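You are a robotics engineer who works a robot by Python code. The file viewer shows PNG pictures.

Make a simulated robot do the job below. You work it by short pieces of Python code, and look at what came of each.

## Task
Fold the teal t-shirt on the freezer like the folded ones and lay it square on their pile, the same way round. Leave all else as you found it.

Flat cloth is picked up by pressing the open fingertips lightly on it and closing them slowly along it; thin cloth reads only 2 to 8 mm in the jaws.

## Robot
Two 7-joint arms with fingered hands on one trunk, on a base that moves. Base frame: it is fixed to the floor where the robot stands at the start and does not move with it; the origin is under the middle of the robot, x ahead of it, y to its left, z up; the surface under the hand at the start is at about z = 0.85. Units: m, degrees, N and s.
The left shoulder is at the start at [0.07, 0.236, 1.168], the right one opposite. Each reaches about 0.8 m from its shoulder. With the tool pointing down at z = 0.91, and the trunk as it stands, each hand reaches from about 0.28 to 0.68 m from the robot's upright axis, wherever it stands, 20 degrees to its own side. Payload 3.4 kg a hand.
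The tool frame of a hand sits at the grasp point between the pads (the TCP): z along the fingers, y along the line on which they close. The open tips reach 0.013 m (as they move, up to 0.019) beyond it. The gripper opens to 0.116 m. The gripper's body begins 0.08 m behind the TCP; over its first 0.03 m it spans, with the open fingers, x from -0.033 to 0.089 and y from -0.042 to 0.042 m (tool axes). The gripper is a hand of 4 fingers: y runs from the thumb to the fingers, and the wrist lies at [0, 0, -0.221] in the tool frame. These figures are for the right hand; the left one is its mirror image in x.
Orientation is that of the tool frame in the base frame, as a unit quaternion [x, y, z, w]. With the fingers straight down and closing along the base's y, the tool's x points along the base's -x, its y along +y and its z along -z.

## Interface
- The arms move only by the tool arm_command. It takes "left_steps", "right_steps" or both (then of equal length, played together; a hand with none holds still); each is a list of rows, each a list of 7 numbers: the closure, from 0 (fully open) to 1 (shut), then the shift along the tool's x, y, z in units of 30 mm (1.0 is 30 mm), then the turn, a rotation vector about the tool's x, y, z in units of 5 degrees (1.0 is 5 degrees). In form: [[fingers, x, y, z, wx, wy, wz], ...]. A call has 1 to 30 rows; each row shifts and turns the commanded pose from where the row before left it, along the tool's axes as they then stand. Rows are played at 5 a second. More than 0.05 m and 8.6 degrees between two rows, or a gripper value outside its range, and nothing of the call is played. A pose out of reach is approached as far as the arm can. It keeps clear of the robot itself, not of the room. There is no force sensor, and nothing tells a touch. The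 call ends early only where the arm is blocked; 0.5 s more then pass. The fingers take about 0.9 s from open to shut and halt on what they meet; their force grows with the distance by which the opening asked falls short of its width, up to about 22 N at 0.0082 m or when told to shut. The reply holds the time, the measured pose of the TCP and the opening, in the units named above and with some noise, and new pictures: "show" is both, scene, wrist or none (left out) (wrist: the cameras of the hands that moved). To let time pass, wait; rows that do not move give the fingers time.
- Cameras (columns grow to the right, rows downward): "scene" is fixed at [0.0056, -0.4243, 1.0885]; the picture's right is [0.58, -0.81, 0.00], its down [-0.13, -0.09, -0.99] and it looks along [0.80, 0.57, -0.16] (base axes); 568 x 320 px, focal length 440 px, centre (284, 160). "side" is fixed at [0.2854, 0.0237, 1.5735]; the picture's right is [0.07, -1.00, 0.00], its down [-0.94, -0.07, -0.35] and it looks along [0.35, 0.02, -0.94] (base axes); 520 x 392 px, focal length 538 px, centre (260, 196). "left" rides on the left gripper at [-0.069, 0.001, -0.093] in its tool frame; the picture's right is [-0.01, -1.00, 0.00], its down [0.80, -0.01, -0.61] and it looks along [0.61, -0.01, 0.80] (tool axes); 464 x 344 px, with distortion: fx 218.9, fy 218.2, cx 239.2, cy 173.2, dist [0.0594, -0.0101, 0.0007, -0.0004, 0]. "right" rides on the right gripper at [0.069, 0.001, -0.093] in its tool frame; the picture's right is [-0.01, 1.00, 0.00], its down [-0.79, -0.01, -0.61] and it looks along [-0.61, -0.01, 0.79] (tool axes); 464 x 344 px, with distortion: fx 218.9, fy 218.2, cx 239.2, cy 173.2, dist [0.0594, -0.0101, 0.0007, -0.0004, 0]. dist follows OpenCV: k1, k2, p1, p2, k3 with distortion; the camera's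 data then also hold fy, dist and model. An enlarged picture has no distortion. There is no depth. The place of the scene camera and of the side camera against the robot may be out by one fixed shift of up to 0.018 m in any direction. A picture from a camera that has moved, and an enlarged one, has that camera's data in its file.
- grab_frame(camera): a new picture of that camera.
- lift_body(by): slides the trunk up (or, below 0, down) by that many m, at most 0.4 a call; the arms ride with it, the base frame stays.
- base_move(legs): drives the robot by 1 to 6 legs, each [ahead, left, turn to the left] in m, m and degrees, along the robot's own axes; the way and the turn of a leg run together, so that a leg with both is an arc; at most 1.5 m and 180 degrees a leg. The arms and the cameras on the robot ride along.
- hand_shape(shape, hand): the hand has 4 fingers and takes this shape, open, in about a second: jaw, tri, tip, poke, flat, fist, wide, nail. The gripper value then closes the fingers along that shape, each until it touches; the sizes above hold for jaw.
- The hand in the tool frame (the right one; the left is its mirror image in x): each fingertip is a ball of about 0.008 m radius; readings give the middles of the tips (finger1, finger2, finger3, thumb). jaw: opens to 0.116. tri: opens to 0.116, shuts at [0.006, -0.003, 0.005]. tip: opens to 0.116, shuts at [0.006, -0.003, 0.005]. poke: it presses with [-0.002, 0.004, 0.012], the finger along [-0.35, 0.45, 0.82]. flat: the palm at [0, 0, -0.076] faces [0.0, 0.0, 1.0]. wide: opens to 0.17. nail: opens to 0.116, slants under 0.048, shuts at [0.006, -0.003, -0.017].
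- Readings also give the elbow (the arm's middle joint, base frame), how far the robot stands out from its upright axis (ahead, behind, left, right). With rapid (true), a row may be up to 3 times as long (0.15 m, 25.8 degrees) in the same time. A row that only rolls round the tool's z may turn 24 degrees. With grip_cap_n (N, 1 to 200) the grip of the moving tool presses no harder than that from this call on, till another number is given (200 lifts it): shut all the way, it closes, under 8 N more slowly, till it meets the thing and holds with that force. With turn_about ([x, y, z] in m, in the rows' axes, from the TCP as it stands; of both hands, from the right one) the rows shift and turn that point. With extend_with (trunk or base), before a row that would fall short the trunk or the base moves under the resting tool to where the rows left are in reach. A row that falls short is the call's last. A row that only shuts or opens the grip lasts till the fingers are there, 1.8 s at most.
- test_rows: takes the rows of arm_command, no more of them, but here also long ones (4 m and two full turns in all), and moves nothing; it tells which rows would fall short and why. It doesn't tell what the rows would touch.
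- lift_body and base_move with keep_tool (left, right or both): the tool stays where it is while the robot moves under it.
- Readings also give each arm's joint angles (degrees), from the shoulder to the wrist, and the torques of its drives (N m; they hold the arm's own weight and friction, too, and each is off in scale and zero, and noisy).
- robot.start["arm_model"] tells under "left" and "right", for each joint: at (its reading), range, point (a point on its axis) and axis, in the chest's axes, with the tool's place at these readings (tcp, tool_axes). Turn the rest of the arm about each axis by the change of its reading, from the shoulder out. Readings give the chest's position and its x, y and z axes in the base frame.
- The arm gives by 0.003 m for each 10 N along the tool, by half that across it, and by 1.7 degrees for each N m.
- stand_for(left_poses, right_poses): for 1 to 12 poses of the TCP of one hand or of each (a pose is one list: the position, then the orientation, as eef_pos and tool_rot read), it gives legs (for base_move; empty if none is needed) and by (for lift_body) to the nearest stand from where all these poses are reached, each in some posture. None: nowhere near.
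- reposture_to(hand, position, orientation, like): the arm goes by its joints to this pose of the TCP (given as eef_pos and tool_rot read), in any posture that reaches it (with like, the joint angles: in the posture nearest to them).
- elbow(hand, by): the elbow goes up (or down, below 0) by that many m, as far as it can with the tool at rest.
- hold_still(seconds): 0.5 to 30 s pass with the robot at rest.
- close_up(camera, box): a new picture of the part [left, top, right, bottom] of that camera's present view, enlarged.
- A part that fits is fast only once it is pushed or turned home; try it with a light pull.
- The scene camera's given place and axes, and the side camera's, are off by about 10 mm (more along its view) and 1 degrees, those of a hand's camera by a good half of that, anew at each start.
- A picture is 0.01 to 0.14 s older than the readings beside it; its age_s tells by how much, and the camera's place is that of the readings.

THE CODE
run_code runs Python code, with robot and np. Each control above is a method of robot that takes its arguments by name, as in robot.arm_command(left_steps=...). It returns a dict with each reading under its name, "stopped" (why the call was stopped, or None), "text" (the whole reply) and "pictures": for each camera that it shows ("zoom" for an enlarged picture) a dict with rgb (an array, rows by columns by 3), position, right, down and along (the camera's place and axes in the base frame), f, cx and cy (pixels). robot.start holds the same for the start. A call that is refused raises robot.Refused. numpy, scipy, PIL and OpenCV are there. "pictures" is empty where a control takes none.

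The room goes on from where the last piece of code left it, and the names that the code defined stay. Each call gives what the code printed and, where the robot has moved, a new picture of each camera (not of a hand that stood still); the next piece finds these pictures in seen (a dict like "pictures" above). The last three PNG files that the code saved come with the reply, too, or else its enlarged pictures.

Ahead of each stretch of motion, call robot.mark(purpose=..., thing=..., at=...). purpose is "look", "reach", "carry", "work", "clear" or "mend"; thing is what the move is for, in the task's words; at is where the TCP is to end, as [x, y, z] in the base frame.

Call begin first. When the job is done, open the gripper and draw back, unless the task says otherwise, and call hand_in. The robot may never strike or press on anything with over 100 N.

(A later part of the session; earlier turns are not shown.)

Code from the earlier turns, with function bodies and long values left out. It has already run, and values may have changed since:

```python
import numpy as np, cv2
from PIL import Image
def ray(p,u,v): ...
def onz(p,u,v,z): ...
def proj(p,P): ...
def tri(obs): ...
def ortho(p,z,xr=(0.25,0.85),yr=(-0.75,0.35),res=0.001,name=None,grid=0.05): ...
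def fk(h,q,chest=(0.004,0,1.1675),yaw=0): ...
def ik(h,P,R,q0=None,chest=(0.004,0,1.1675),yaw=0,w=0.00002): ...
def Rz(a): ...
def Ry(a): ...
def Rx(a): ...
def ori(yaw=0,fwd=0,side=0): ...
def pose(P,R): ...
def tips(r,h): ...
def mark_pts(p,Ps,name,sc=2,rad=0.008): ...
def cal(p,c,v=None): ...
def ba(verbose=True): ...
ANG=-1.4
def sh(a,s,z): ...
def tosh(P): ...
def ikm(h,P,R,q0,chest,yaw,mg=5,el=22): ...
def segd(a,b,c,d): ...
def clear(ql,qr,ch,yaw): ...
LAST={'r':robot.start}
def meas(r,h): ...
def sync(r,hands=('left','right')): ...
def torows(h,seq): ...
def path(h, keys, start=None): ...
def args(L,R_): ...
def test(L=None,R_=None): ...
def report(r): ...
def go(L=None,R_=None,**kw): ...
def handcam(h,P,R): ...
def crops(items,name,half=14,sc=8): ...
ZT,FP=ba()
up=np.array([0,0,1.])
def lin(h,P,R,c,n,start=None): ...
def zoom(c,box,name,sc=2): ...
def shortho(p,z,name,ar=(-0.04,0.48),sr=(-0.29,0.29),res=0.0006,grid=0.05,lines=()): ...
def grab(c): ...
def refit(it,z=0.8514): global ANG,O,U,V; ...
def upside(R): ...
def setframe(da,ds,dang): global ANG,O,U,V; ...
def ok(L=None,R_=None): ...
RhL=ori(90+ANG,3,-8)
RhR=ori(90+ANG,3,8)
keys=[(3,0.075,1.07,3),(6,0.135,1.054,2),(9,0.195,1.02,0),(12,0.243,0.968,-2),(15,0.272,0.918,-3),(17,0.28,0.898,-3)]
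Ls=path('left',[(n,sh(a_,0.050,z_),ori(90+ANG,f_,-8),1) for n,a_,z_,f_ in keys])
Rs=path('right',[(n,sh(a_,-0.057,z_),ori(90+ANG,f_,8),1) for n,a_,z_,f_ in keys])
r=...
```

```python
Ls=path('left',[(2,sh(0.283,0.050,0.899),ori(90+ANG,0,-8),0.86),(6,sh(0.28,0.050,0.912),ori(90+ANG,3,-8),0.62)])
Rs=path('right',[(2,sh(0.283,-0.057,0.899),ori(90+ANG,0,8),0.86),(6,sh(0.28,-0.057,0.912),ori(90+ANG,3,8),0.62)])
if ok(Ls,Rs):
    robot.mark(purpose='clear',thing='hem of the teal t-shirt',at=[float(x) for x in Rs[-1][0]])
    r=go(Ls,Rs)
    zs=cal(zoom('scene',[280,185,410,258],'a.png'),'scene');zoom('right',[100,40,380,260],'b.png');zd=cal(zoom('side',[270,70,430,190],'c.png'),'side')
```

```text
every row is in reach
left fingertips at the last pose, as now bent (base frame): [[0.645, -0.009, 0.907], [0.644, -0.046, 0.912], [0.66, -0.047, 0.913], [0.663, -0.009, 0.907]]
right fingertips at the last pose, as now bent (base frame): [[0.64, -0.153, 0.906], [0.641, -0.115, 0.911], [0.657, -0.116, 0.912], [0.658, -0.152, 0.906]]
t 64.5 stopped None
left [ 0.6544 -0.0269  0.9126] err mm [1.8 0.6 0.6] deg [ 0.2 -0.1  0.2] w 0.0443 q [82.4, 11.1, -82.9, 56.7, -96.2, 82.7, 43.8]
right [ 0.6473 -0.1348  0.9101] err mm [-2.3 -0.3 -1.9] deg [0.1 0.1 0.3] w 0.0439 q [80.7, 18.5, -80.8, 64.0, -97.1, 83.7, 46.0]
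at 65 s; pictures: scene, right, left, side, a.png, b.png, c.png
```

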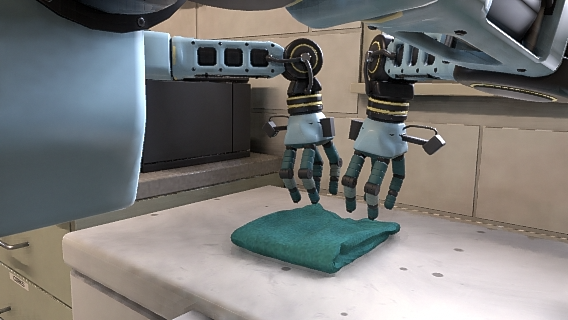

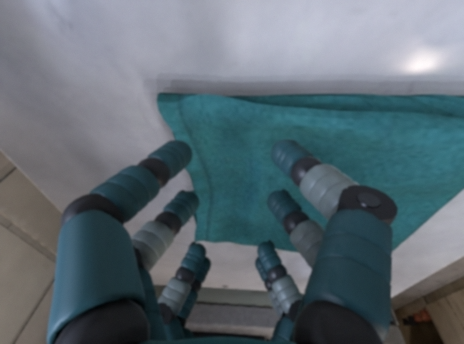

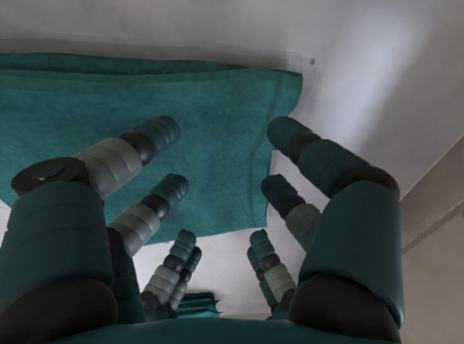

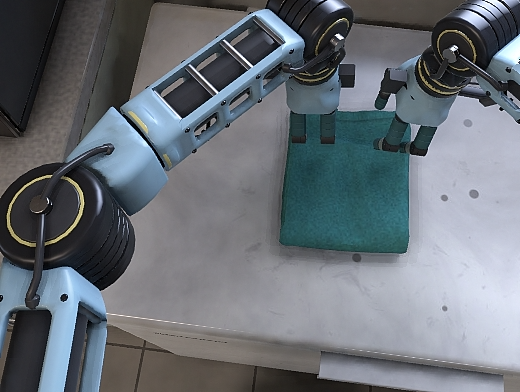

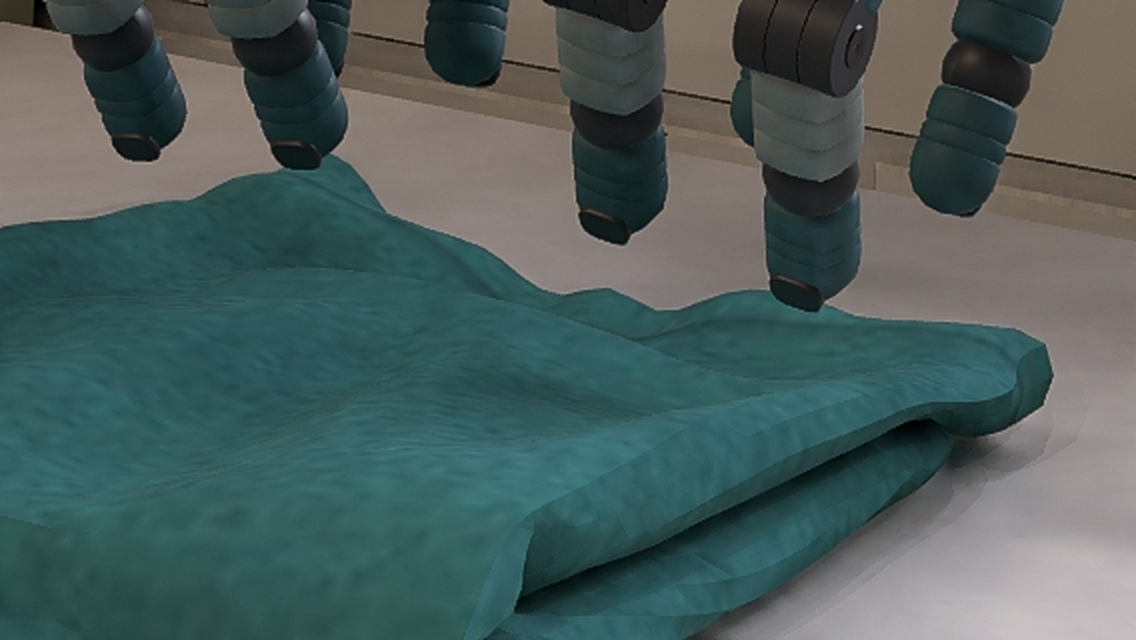

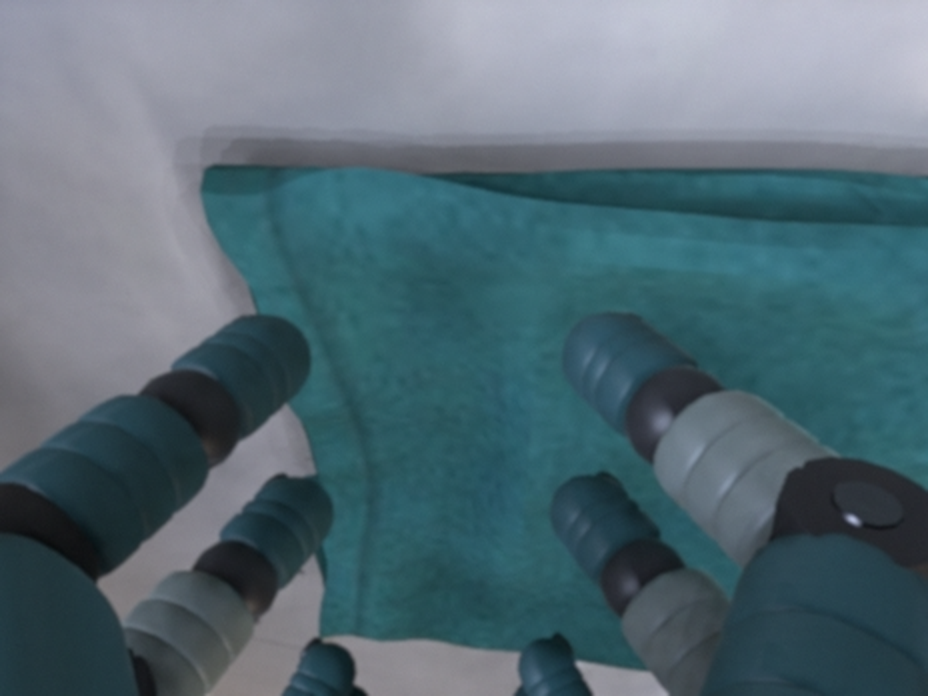

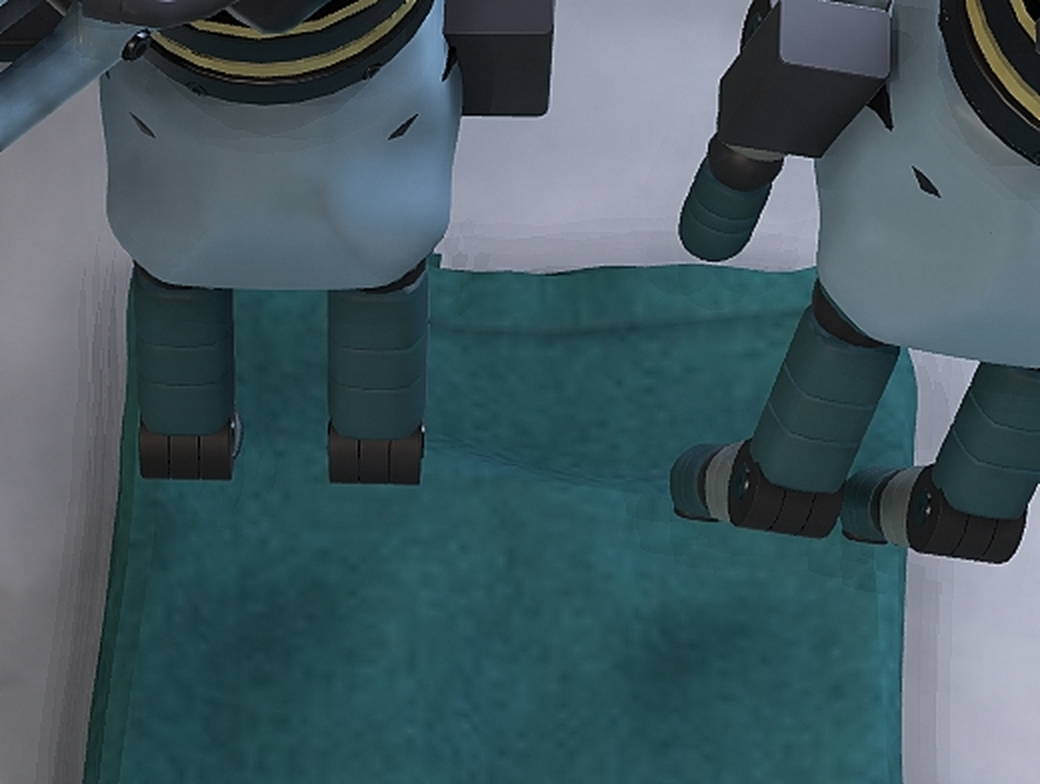

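```python
zs=cal(zoom('scene',[220,195,410,302],'a.png'),'scene');zd=cal(zoom('side',[250,130,440,273],'b.png'),'side')
shortho(zd,0.864,'c.png',ar=(0.06,0.34),sr=(-0.13,0.13),res=0.0003,grid=0.02)
Pp=np.array([0.412,-0.5105]);PANG=-1.7
def pl(a,s,z):
    th=np.radians(PANG);return np.array([Pp[0]+a*np.cos(th)-s*np.sin(th),Pp[1]+a*np.sin(th)+s*np.cos(th),z])
seq=[(sh(0.116,-0.003,0.87),ori(90+ANG,12),0.7),(sh(0.128,-0.003,0.866),ori(90+ANG,30),1),(sh(0.17,-0.003,1.0),ori(90+ANG,15),1),(sh(0.20,-0.003,1.10),ori(90+ANG,3),1),(np.array([0.58,-0.2,1.11]),ori(150,5),1),(np.array([0.60,-0.32,1.115]),ori(210,8),1),(pl(0.225,0,1.115),ori(270+PANG,15),1),(pl(0.14,0,1.06),ori(270+PANG,22),1),(pl(0.06,0,0.99),ori(270+PANG,35),1),(pl(0.012,0,0.905),ori(270+PANG,50),1),(pl(-0.04,0,0.91),ori(270+PANG,50),0.7)]
Lobs=(np.array([0.53,0.09,1.02]),ori(90,0,-35),0.0)
print(robot.test_rows(**args([Lobs]*len(seq),seq))['text'])
```

```text
every row is in reach
left fingertips at the last pose, as now bent (base frame): [[0.5, 0.104, 1.006], [0.499, 0.072, 1.027], [0.559, 0.072, 1.028], [0.56, 0.104, 1.007]]
right fingertips at the last pose, as now bent (base frame): [[0.395, -0.492, 0.93], [0.394, -0.53, 0.93], [0.355, -0.528, 0.884], [0.356, -0.491, 0.884]]
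at 65 s; pictures: scene, side, a.png, b.png, c.png
```

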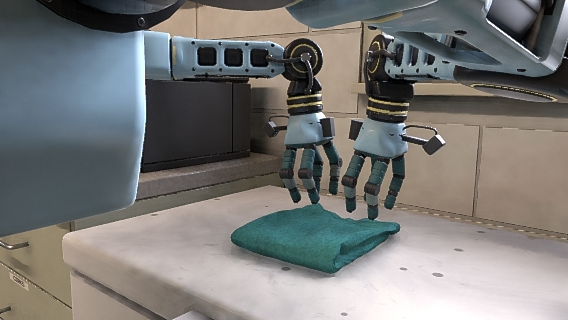

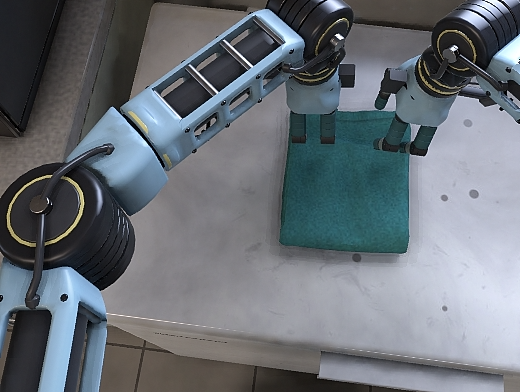

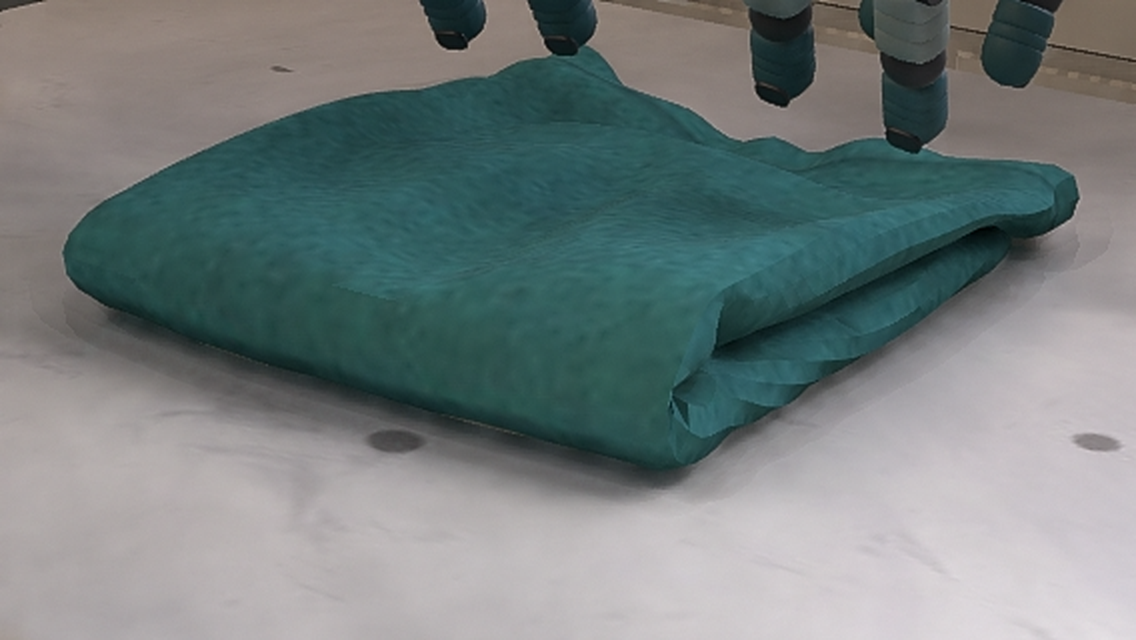

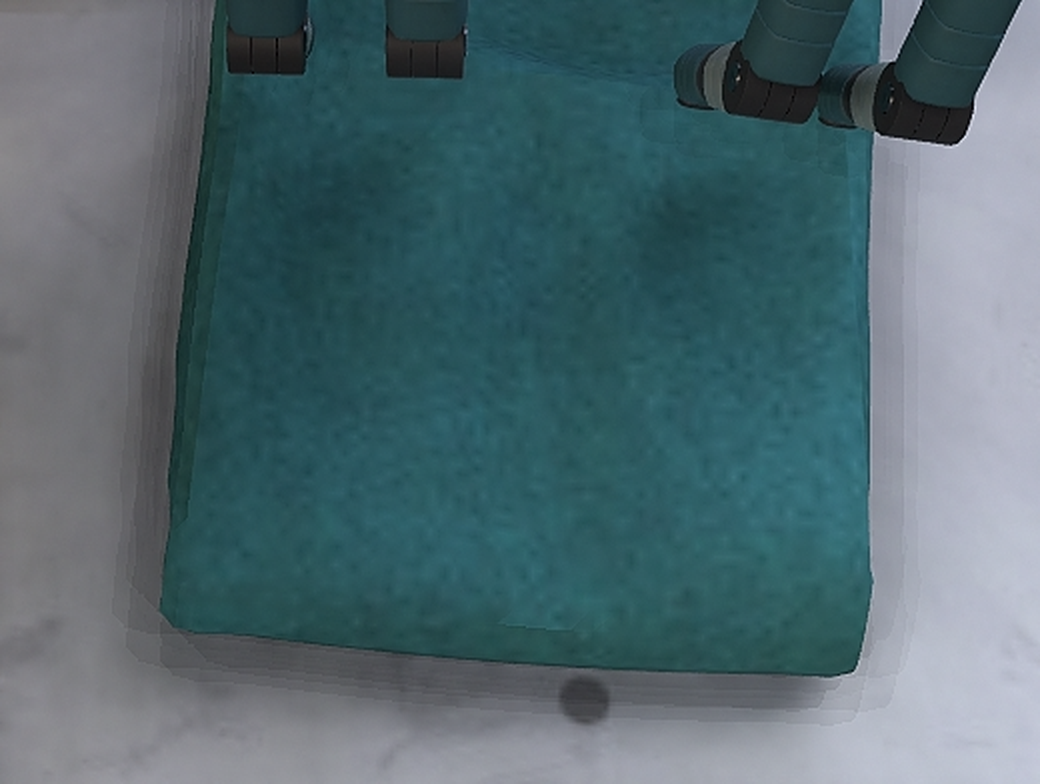

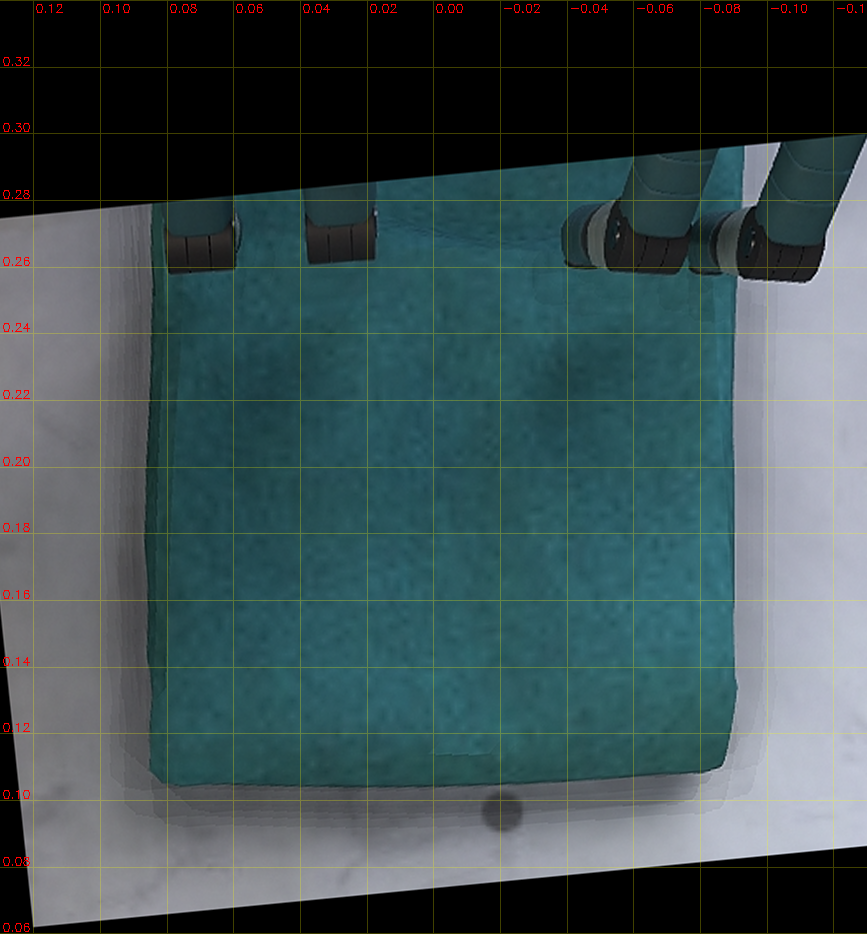

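```python
Rg=ori(90+ANG,12);Pg=sh(0.115,-0.003,0.8695);cg=0.71
Ls=path('left',[(5,np.array([0.61,0.04,0.96]),ori(90,0,-20),0.3),(14,Lobs[0],Lobs[1],0.0)])
Rs=path('right',[(3,sh(0.24,-0.05,0.925),ori(90+ANG,5,6),0.66),(8,sh(0.122,-0.006,0.917),Rg,cg),(10,Pg+up*0.025,Rg,cg),(14,Pg,Rg,cg)])
if ok(Ls,Rs):
    robot.mark(purpose='reach',thing='fold edge of the folded teal t-shirt',at=[float(x) for x in Pg])
    r=go(Ls,Rs);print(tips(r,'right').round(4))
    zoom('scene',[220,195,410,302],'a.png');zoom('right',[100,40,380,260],'b.png');zoom('left',[130,20,350,200],'c.png');
```

```text
every row is in reach
left fingertips at the last pose, as now bent (base frame): [[0.5, 0.103, 1.006], [0.5, 0.072, 1.027], [0.56, 0.072, 1.027], [0.56, 0.104, 1.006]]
right fingertips at the last pose, as now bent (base frame): [[0.455, -0.095, 0.858], [0.456, -0.057, 0.859], [0.515, -0.058, 0.872], [0.514, -0.095, 0.871]]
t 68.6 stopped None
left [0.529  0.0909 1.0212] err mm [-1.   0.9  1.2] deg [ 0.  -0.3 -0. ] w 0.1157 q [73.3, 59.5, -63.3, 104.8, -70.1, 79.3, 43.3]
right [ 0.4855 -0.076   0.8699] err mm [-0.7 -0.1  0.4] deg [0.  0.1 0.3] w 0.0334 q [76.8, 22.5, -91.6, 108.1, -115.7, 86.7, 88.0]
[[ 0.4618 -0.0951  0.8598]
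 [ 0.4624 -0.0563  0.8606]
 [ 0.5117 -0.058   0.8706]
 [ 0.5096 -0.0946  0.8702]]
at 69 s; pictures: scene, right, left, side, a.png, b.png, c.png
```

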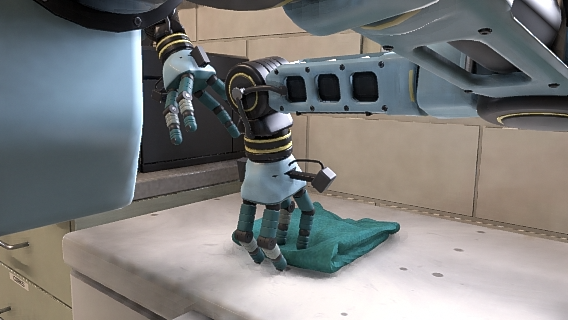

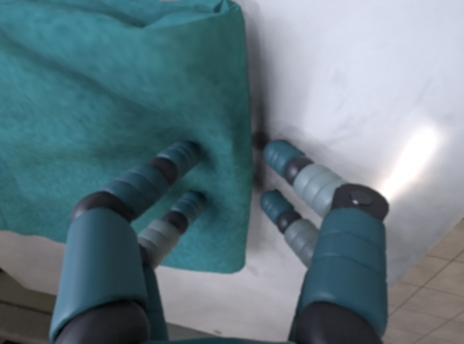

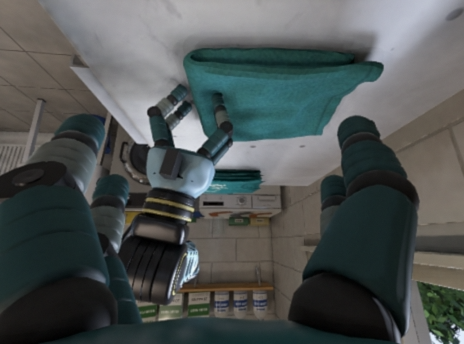

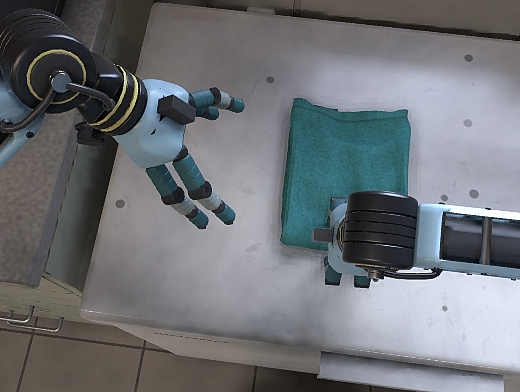

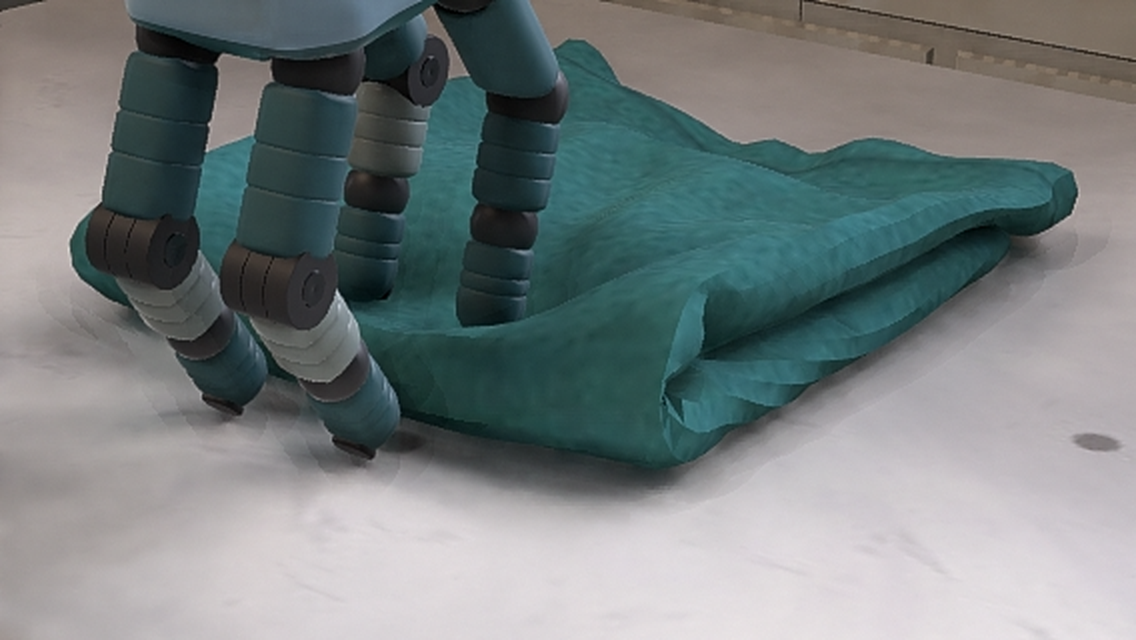

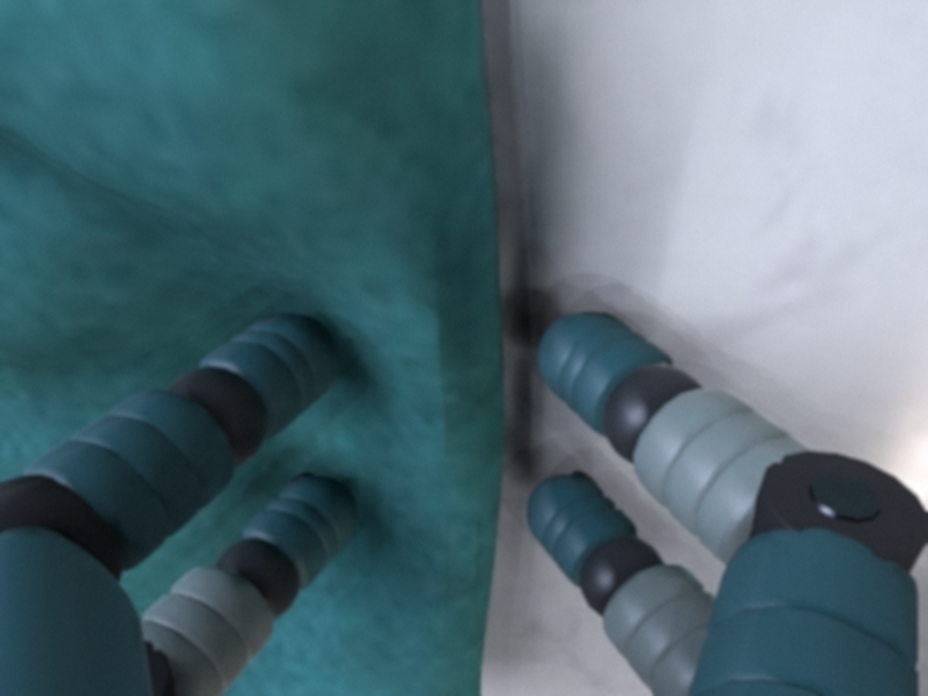

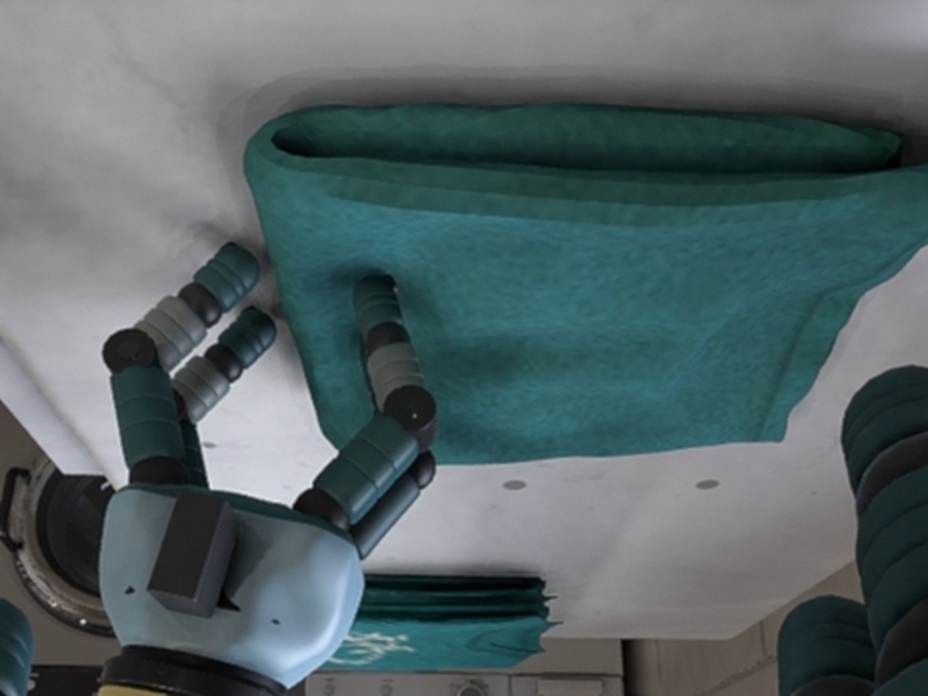

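```python
Rs=lin('right',sh(0.121,-0.003,0.866),ori(90+ANG,10),0.84,4)
Rs+=lin('right',sh(0.127,-0.003,0.8642),ori(90+ANG,20),0.97,4,Rs[-1])
Rs+=[(Rs[-1][0],Rs[-1][1],1.0)]*2
robot.mark(purpose='work',thing='pinch the fold edge of the teal t-shirt',at=[float(x) for x in Rs[-1][0]])
r=go(None,Rs);print(tips(r,'right').round(4))
zoom('scene',[220,195,410,302],'a.png');zoom('right',[100,40,380,260],'b.png');zoom('left',[150,30,290,140],'c.png');
```

```text
t 71.1 stopped None
left [0.5285 0.091  1.0214] err mm [-1.5  1.   1.4] deg [ 0.  -0.3 -0. ] w 0.1157 q [73.3, 59.4, -63.3, 104.6, -70.1, 79.4, 43.3]
right [ 0.4949 -0.0755  0.8659] err mm [-3.3  0.8  1.7] deg [-0.1  0.4  0.3] w 0.0155 q [76.9, 22.8, -94.3, 111.0, -124.4, 85.6, 92.1]
[[ 0.488  -0.0938  0.8628]
 [ 0.4877 -0.0564  0.8626]
 [ 0.5051 -0.057   0.8681]
 [ 0.5057 -0.0948  0.8678]]
at 71 s; pictures: scene, right, side, a.png, b.png, c.png
```

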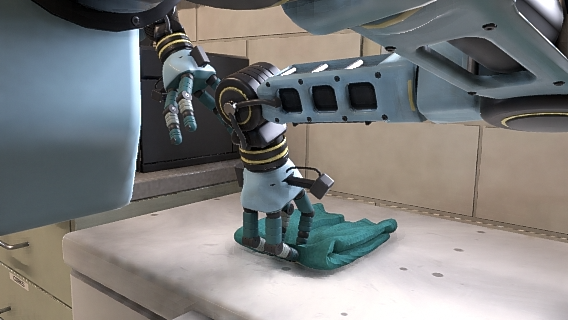

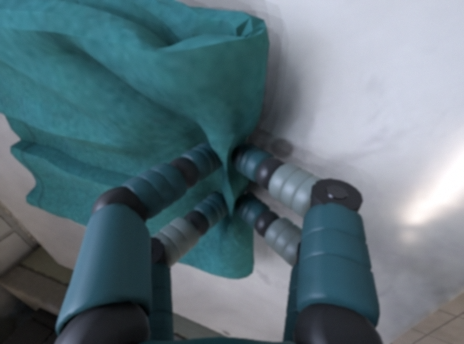

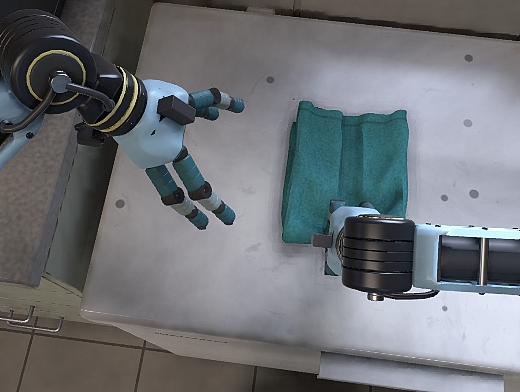

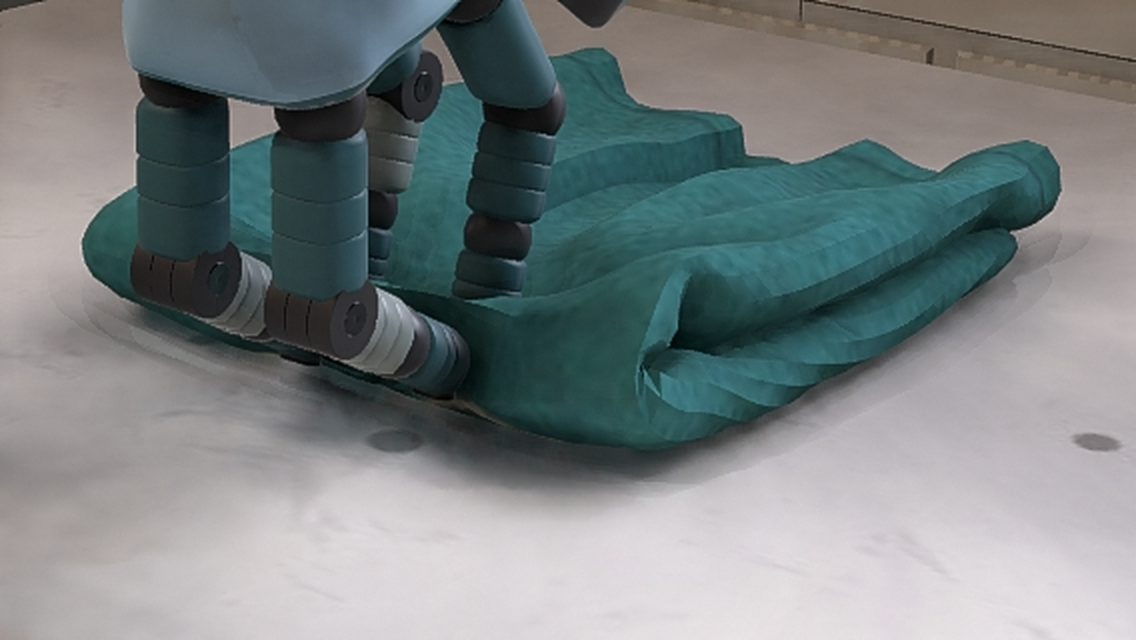

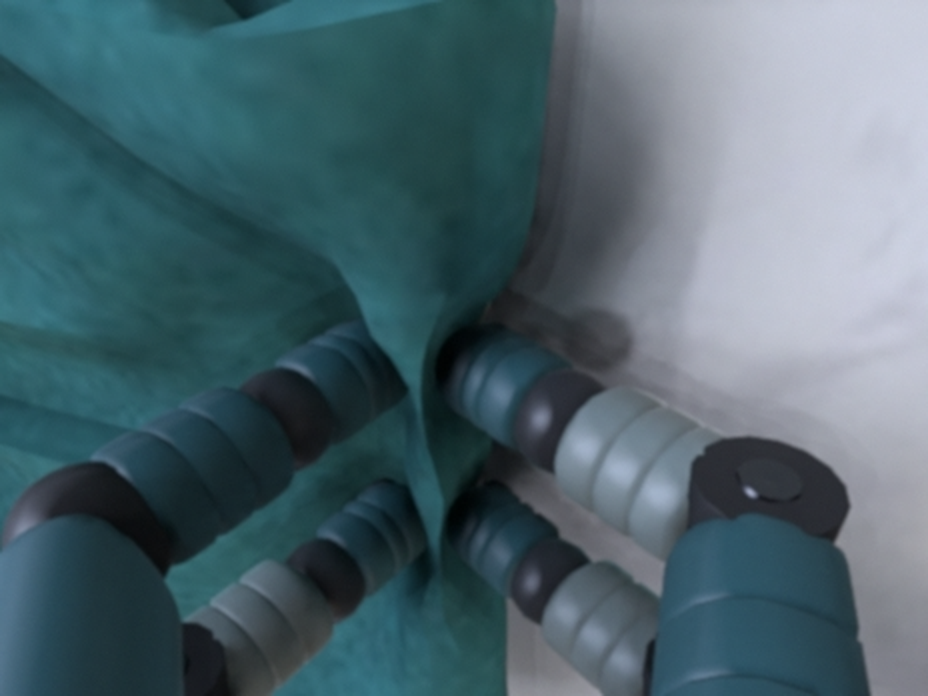

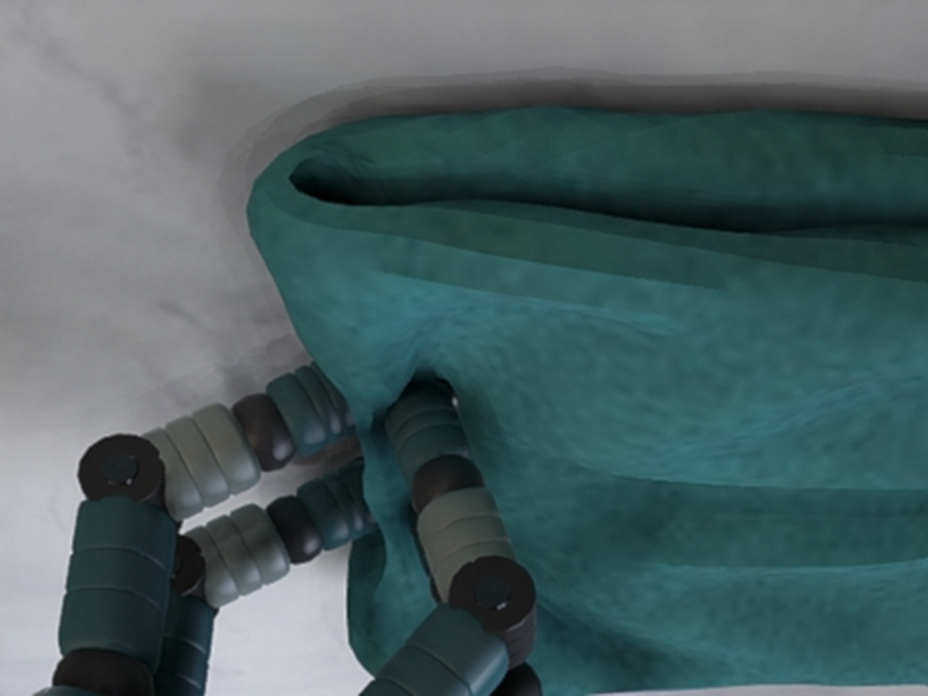

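```python
Rs=path('right',[(4,sh(0.13,-0.003,0.90),ori(90+ANG,20),1),(10,sh(0.16,-0.003,1.0),ori(90+ANG,13),1),(15,sh(0.195,-0.003,1.07),ori(90+ANG,5),1),(19,sh(0.205,-0.003,1.105),ori(90+ANG,2),1)])
if ok(None,Rs):
    robot.mark(purpose='carry',thing='folded teal t-shirt to the pile',at=[float(x) for x in pl(0.012,0,0.905)])
    r=go(None,Rs)
    zoom('scene',[200,20,480,270],'a.png')
    z=robot.close_up(camera='left',box=[120,50,380,320])['pictures']['zoom'];Image.fromarray(z['rgb'][::-1,::-1]).resize((928,688),Image.LANCZOS).save('c.png')
```

```text
every row is in reach
right fingertips at the last pose, as now bent (base frame): [[0.566, -0.097, 1.104], [0.566, -0.059, 1.104], [0.585, -0.06, 1.103], [0.585, -0.098, 1.103]]
t 75.3 stopped None
left [0.5292 0.0909 1.0213] err mm [-0.8  0.9  1.3] deg [ 0.  -0.3 -0. ] w 0.1157 q [73.3, 59.5, -63.2, 104.8, -70.0, 79.4, 43.4]
right [ 0.5746 -0.0775  1.1063] err mm [-1.5  0.9  1.3] deg [ 0.  -0.4  0.1] w 0.0143 q [104.3, 10.2, -80.7, 68.4, -83.0, 104.7, 61.5]
at 76 s; pictures: scene, right, side, a.png, c.png
```

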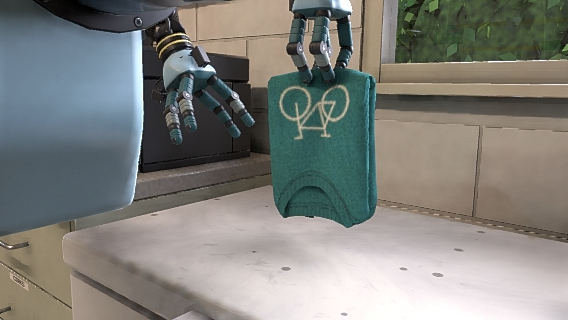

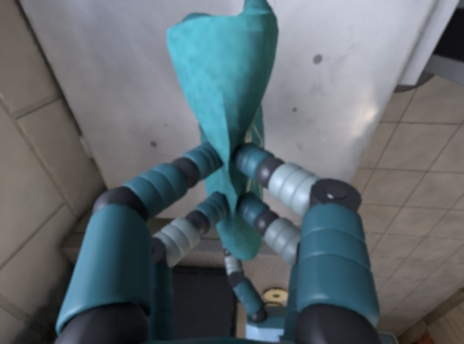

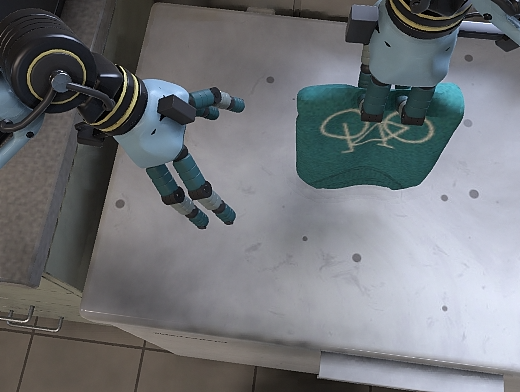

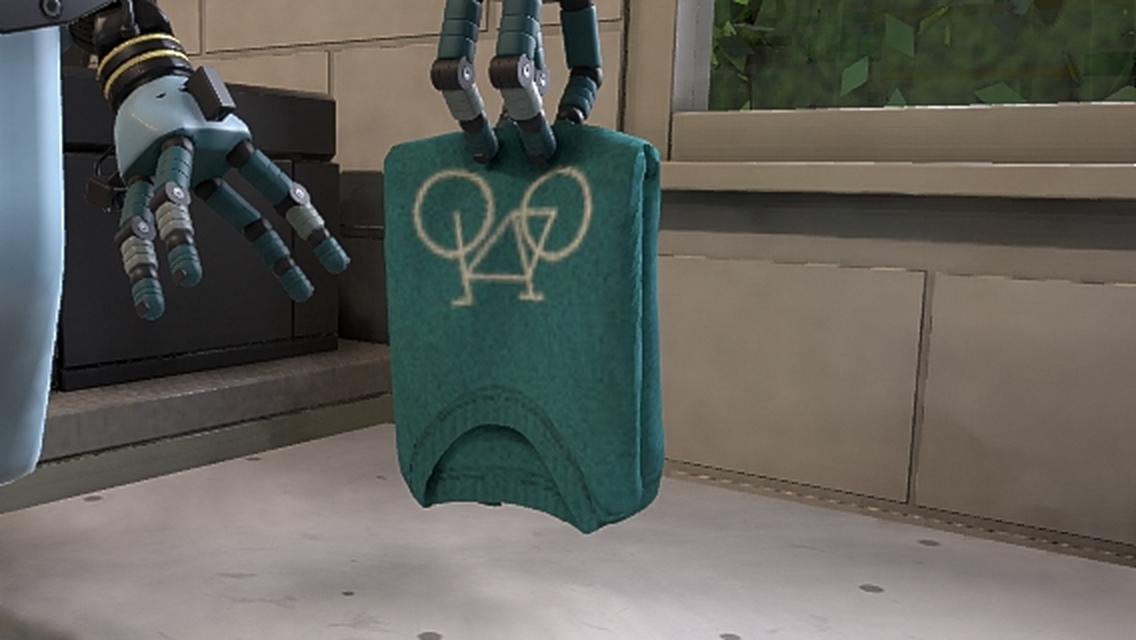

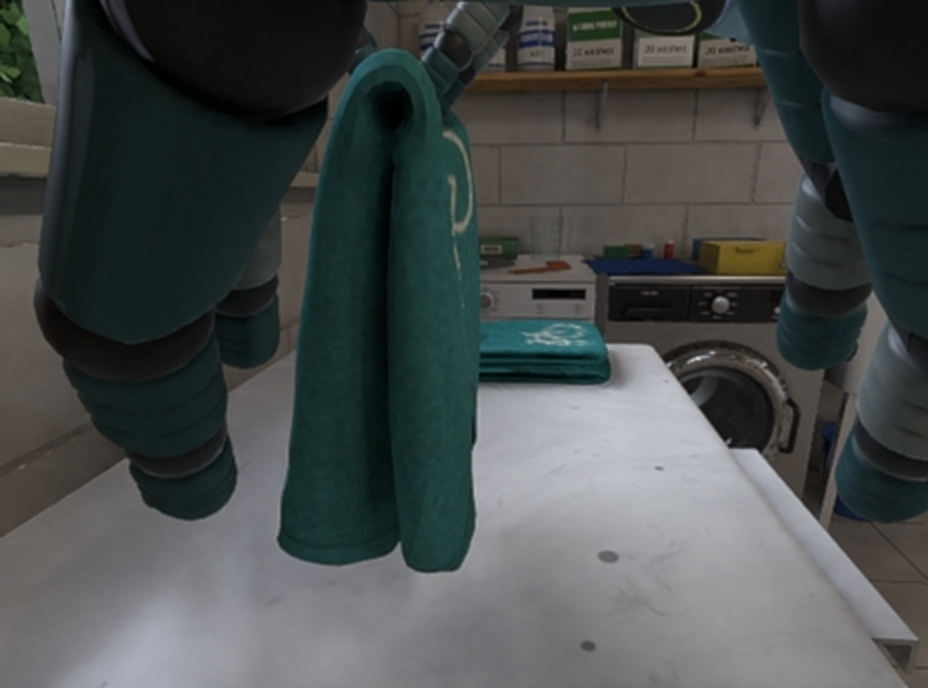

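```python
zs=cal(zoom('scene',[200,20,480,270],'a.png'),'scene');zd=cal(zoom('side',[280,70,480,220],'b.png'),'side')
zl=cal(robot.close_up(camera='left',box=[180,150,300,215])['pictures']['zoom'],'left')
Image.fromarray(zl['rgb'][::-1,::-1]).resize((928,688),Image.LANCZOS).save('c.png')
```

```text
at 76 s; pictures: a.png, b.png, c.png
```

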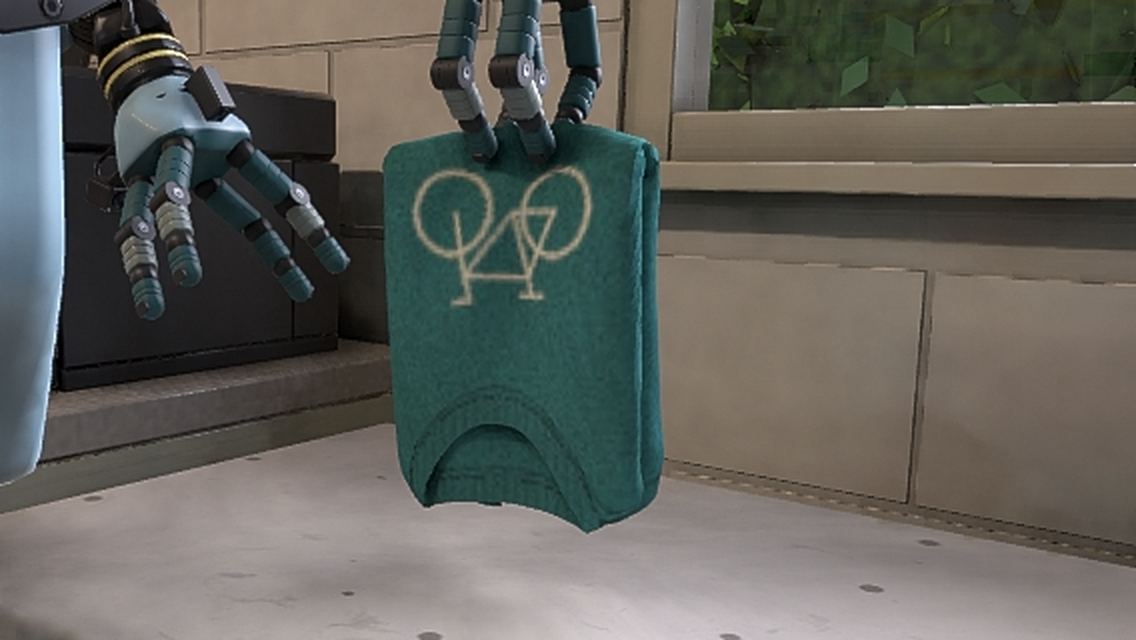

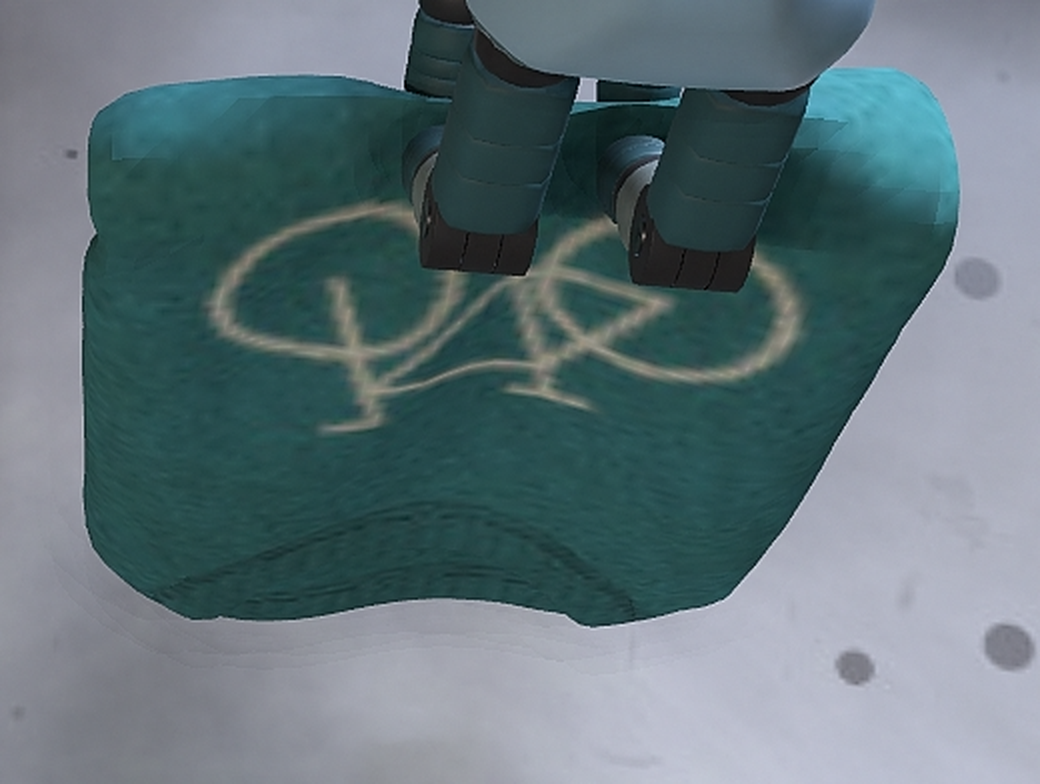

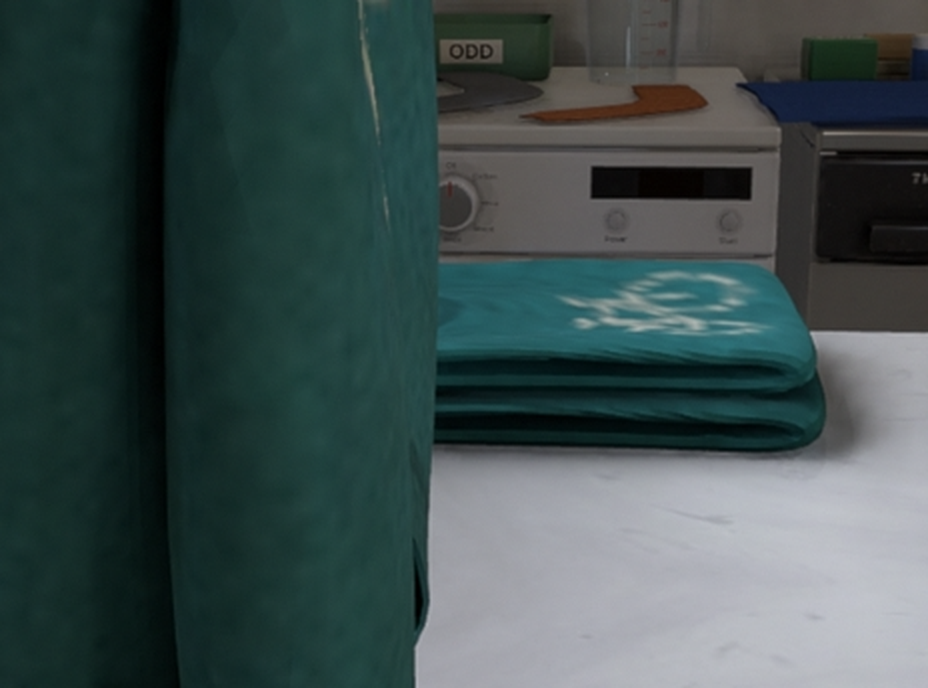

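```python
P,R=meas(LAST['r'],'right')
for a,b in [((425,507),(200,615)),((588,532),(598,623)),((387,150),(95,120)),((648,145),(950,140))]:
    X,e=tri([(zs,a[0]/2,a[1]/2),(zd,b[0]/2,b[1]/2)]);print(X.round(4),(X-P).round(4),np.round(e,4))
def ony(p,u,v,y):
    o,d=ray(p,u,v);return o+d*(y-o[1])/d[1]
def flip(u,v): return 464-u/2,344-v/2
for nm,u,v,y in [('top fold front',815,360,-0.423),('bottom fold front',825,405,-0.421),('top at fold',770,338,-0.425),('table',760,449,-0.425),('top mid',500,352,-0.425),('far corner',770,268,-0.598)]:
    print(nm,ony(zl,*flip(u,v),y).round(4))
for n,uv in [('dot2',(575.8,200)),]: pass
fl=grab('left');print(proj(fl,np.r_[FP['dot2'],ZT]))
Rs=path('right',[(9,np.array([0.585,-0.19,1.118]),ori(145,3),1),(18,np.array([0.605,-0.33,1.125]),ori(205,6),1),(28,pl(0.205,0,1.125),ori(270+PANG,10),1)])
ok(None,Rs)
```

```text
[ 0.5536 -0.0349  0.8887] [-0.021   0.0426 -0.2176] [0.0016 0.0016]
[ 0.5585 -0.1393  0.8922] [-0.0161 -0.0618 -0.2141] [0.0002 0.0002]
[0.5704 0.0086 1.1011] [-0.0042  0.0861 -0.0052] [0.0027 0.0027]
[ 0.5774 -0.156   1.1036] [ 0.0028 -0.0785 -0.0027] [0.0008 0.0008]
top fold front [ 0.4147 -0.423   0.8833]
bottom fold front [ 0.4102 -0.421   0.8659]
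top at fold [ 0.432  -0.425   0.8914]
table [ 0.4336 -0.425   0.8467]
top mid [ 0.535  -0.425   0.8857]
far corner [ 0.4047 -0.598   0.8798]
[253.32784199 146.91690085]
right hand would fall short: row 28 (row 28: joint 7 at its end (1 is at the shoulder); short by 0.004 m and 1.0 degrees; another posture of the arm reaches the last pose; with extend_with the robot looks for a place from which the rows are in reach)
right fingertips at the last pose, as now bent (base frame): [[0.626, -0.498, 1.124], [0.626, -0.536, 1.124], [0.608, -0.535, 1.121], [0.607, -0.497, 1.121]]
at 76 s; pictures: scene, side
```

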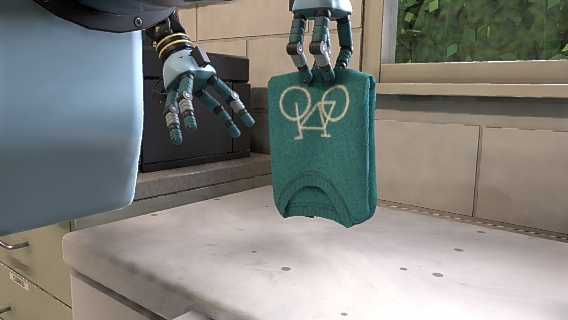

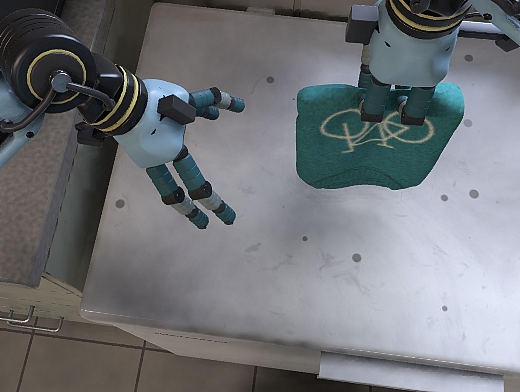

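```python
ch_=np.array(LAST['r']['chest position'])
for f_ in (14,18,22):
    Rs=path('right',[(9,np.array([0.585,-0.19,1.112]),ori(145,5),1),(18,np.array([0.607,-0.33,1.116]),ori(205,10),1),(28,pl(0.222,-0.008,1.115),ori(270+PANG,f_),1)])
    down=[(pl(0.20,-0.008,1.09),ori(270+PANG,f_+3),1),(pl(0.15,-0.006,1.07),ori(270+PANG,28),1),(pl(0.09,-0.003,1.02),ori(270+PANG,36),1),(pl(0.04,0,0.96),ori(270+PANG,46),1),(pl(0.008,0.002,0.912),ori(270+PANG,55),1)]
    print(f_,robot.test_rows(**args(None,Rs[::2][:-1]+[Rs[-1]]+down))['text'].split('\n')[0])
    q=LAST['r']['right_joint angles']
    for i,(P_,R_,c_) in enumerate(Rs[::3]+down):
        q,e=ikm('right',P_,R_,q,ch_,0,mg=1,el=10)
        if i>=9:print('   ',q.round(0),round(e,4))
```

```text
14 right hand would fall short: row 14 (row 14: joint 7 at its end (1 is at the shoulder); short by 0.006 m and 2.0 degrees; another posture of the arm reaches the last pose; with extend_with the robot looks for a place from which the rows are in reach)
    [ 110.   59.  -91.   65.  -90.   95. -171.] 0.0097
    [ 109.   67.  -91.   75.  -89.   90. -170.] 0.0
    [ 108.   88.  -92.  102.  -93.   79. -163.] 0.0
    [ 106.  108.  -97.  123.  -99.   65. -162.] 0.0
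    [ 101.  128. -109.  135. -111.   43. -165.] 0.0
    [  98.  138. -124.  136. -122.   21. -171.] 0.0
18 every row is in reach
    [ 110.   62.  -91.   68.  -90.   91. -171.] 0.0049
    [ 109.   71.  -91.   80.  -90.   87. -169.] 0.0
    [ 108.   88.  -92.  102.  -93.   79. -163.] 0.0
    [ 106.  108.  -97.  123.  -99.   65. -162.] 0.0
    [ 102.  128. -109.  135. -111.   43. -166.] 0.0
    [  98.  139. -124.  136. -122.   21. -171.] 0.0
22 every row is in reach
    [ 110.   65.  -90.   72.  -90.   88. -171.] 0.0007
    [ 108.   74.  -91.   85.  -91.   83. -167.] 0.0
    [ 108.   88.  -91.  102.  -93.   79. -163.] 0.0
    [ 105.  108.  -97.  123.  -99.   65. -162.] 0.0
    [ 101.  128. -109.  135. -111.   43. -165.] 0.0
    [  98.  139. -124.  136. -121.   21. -171.] 0.0
at 76 s; pictures: scene, side
```

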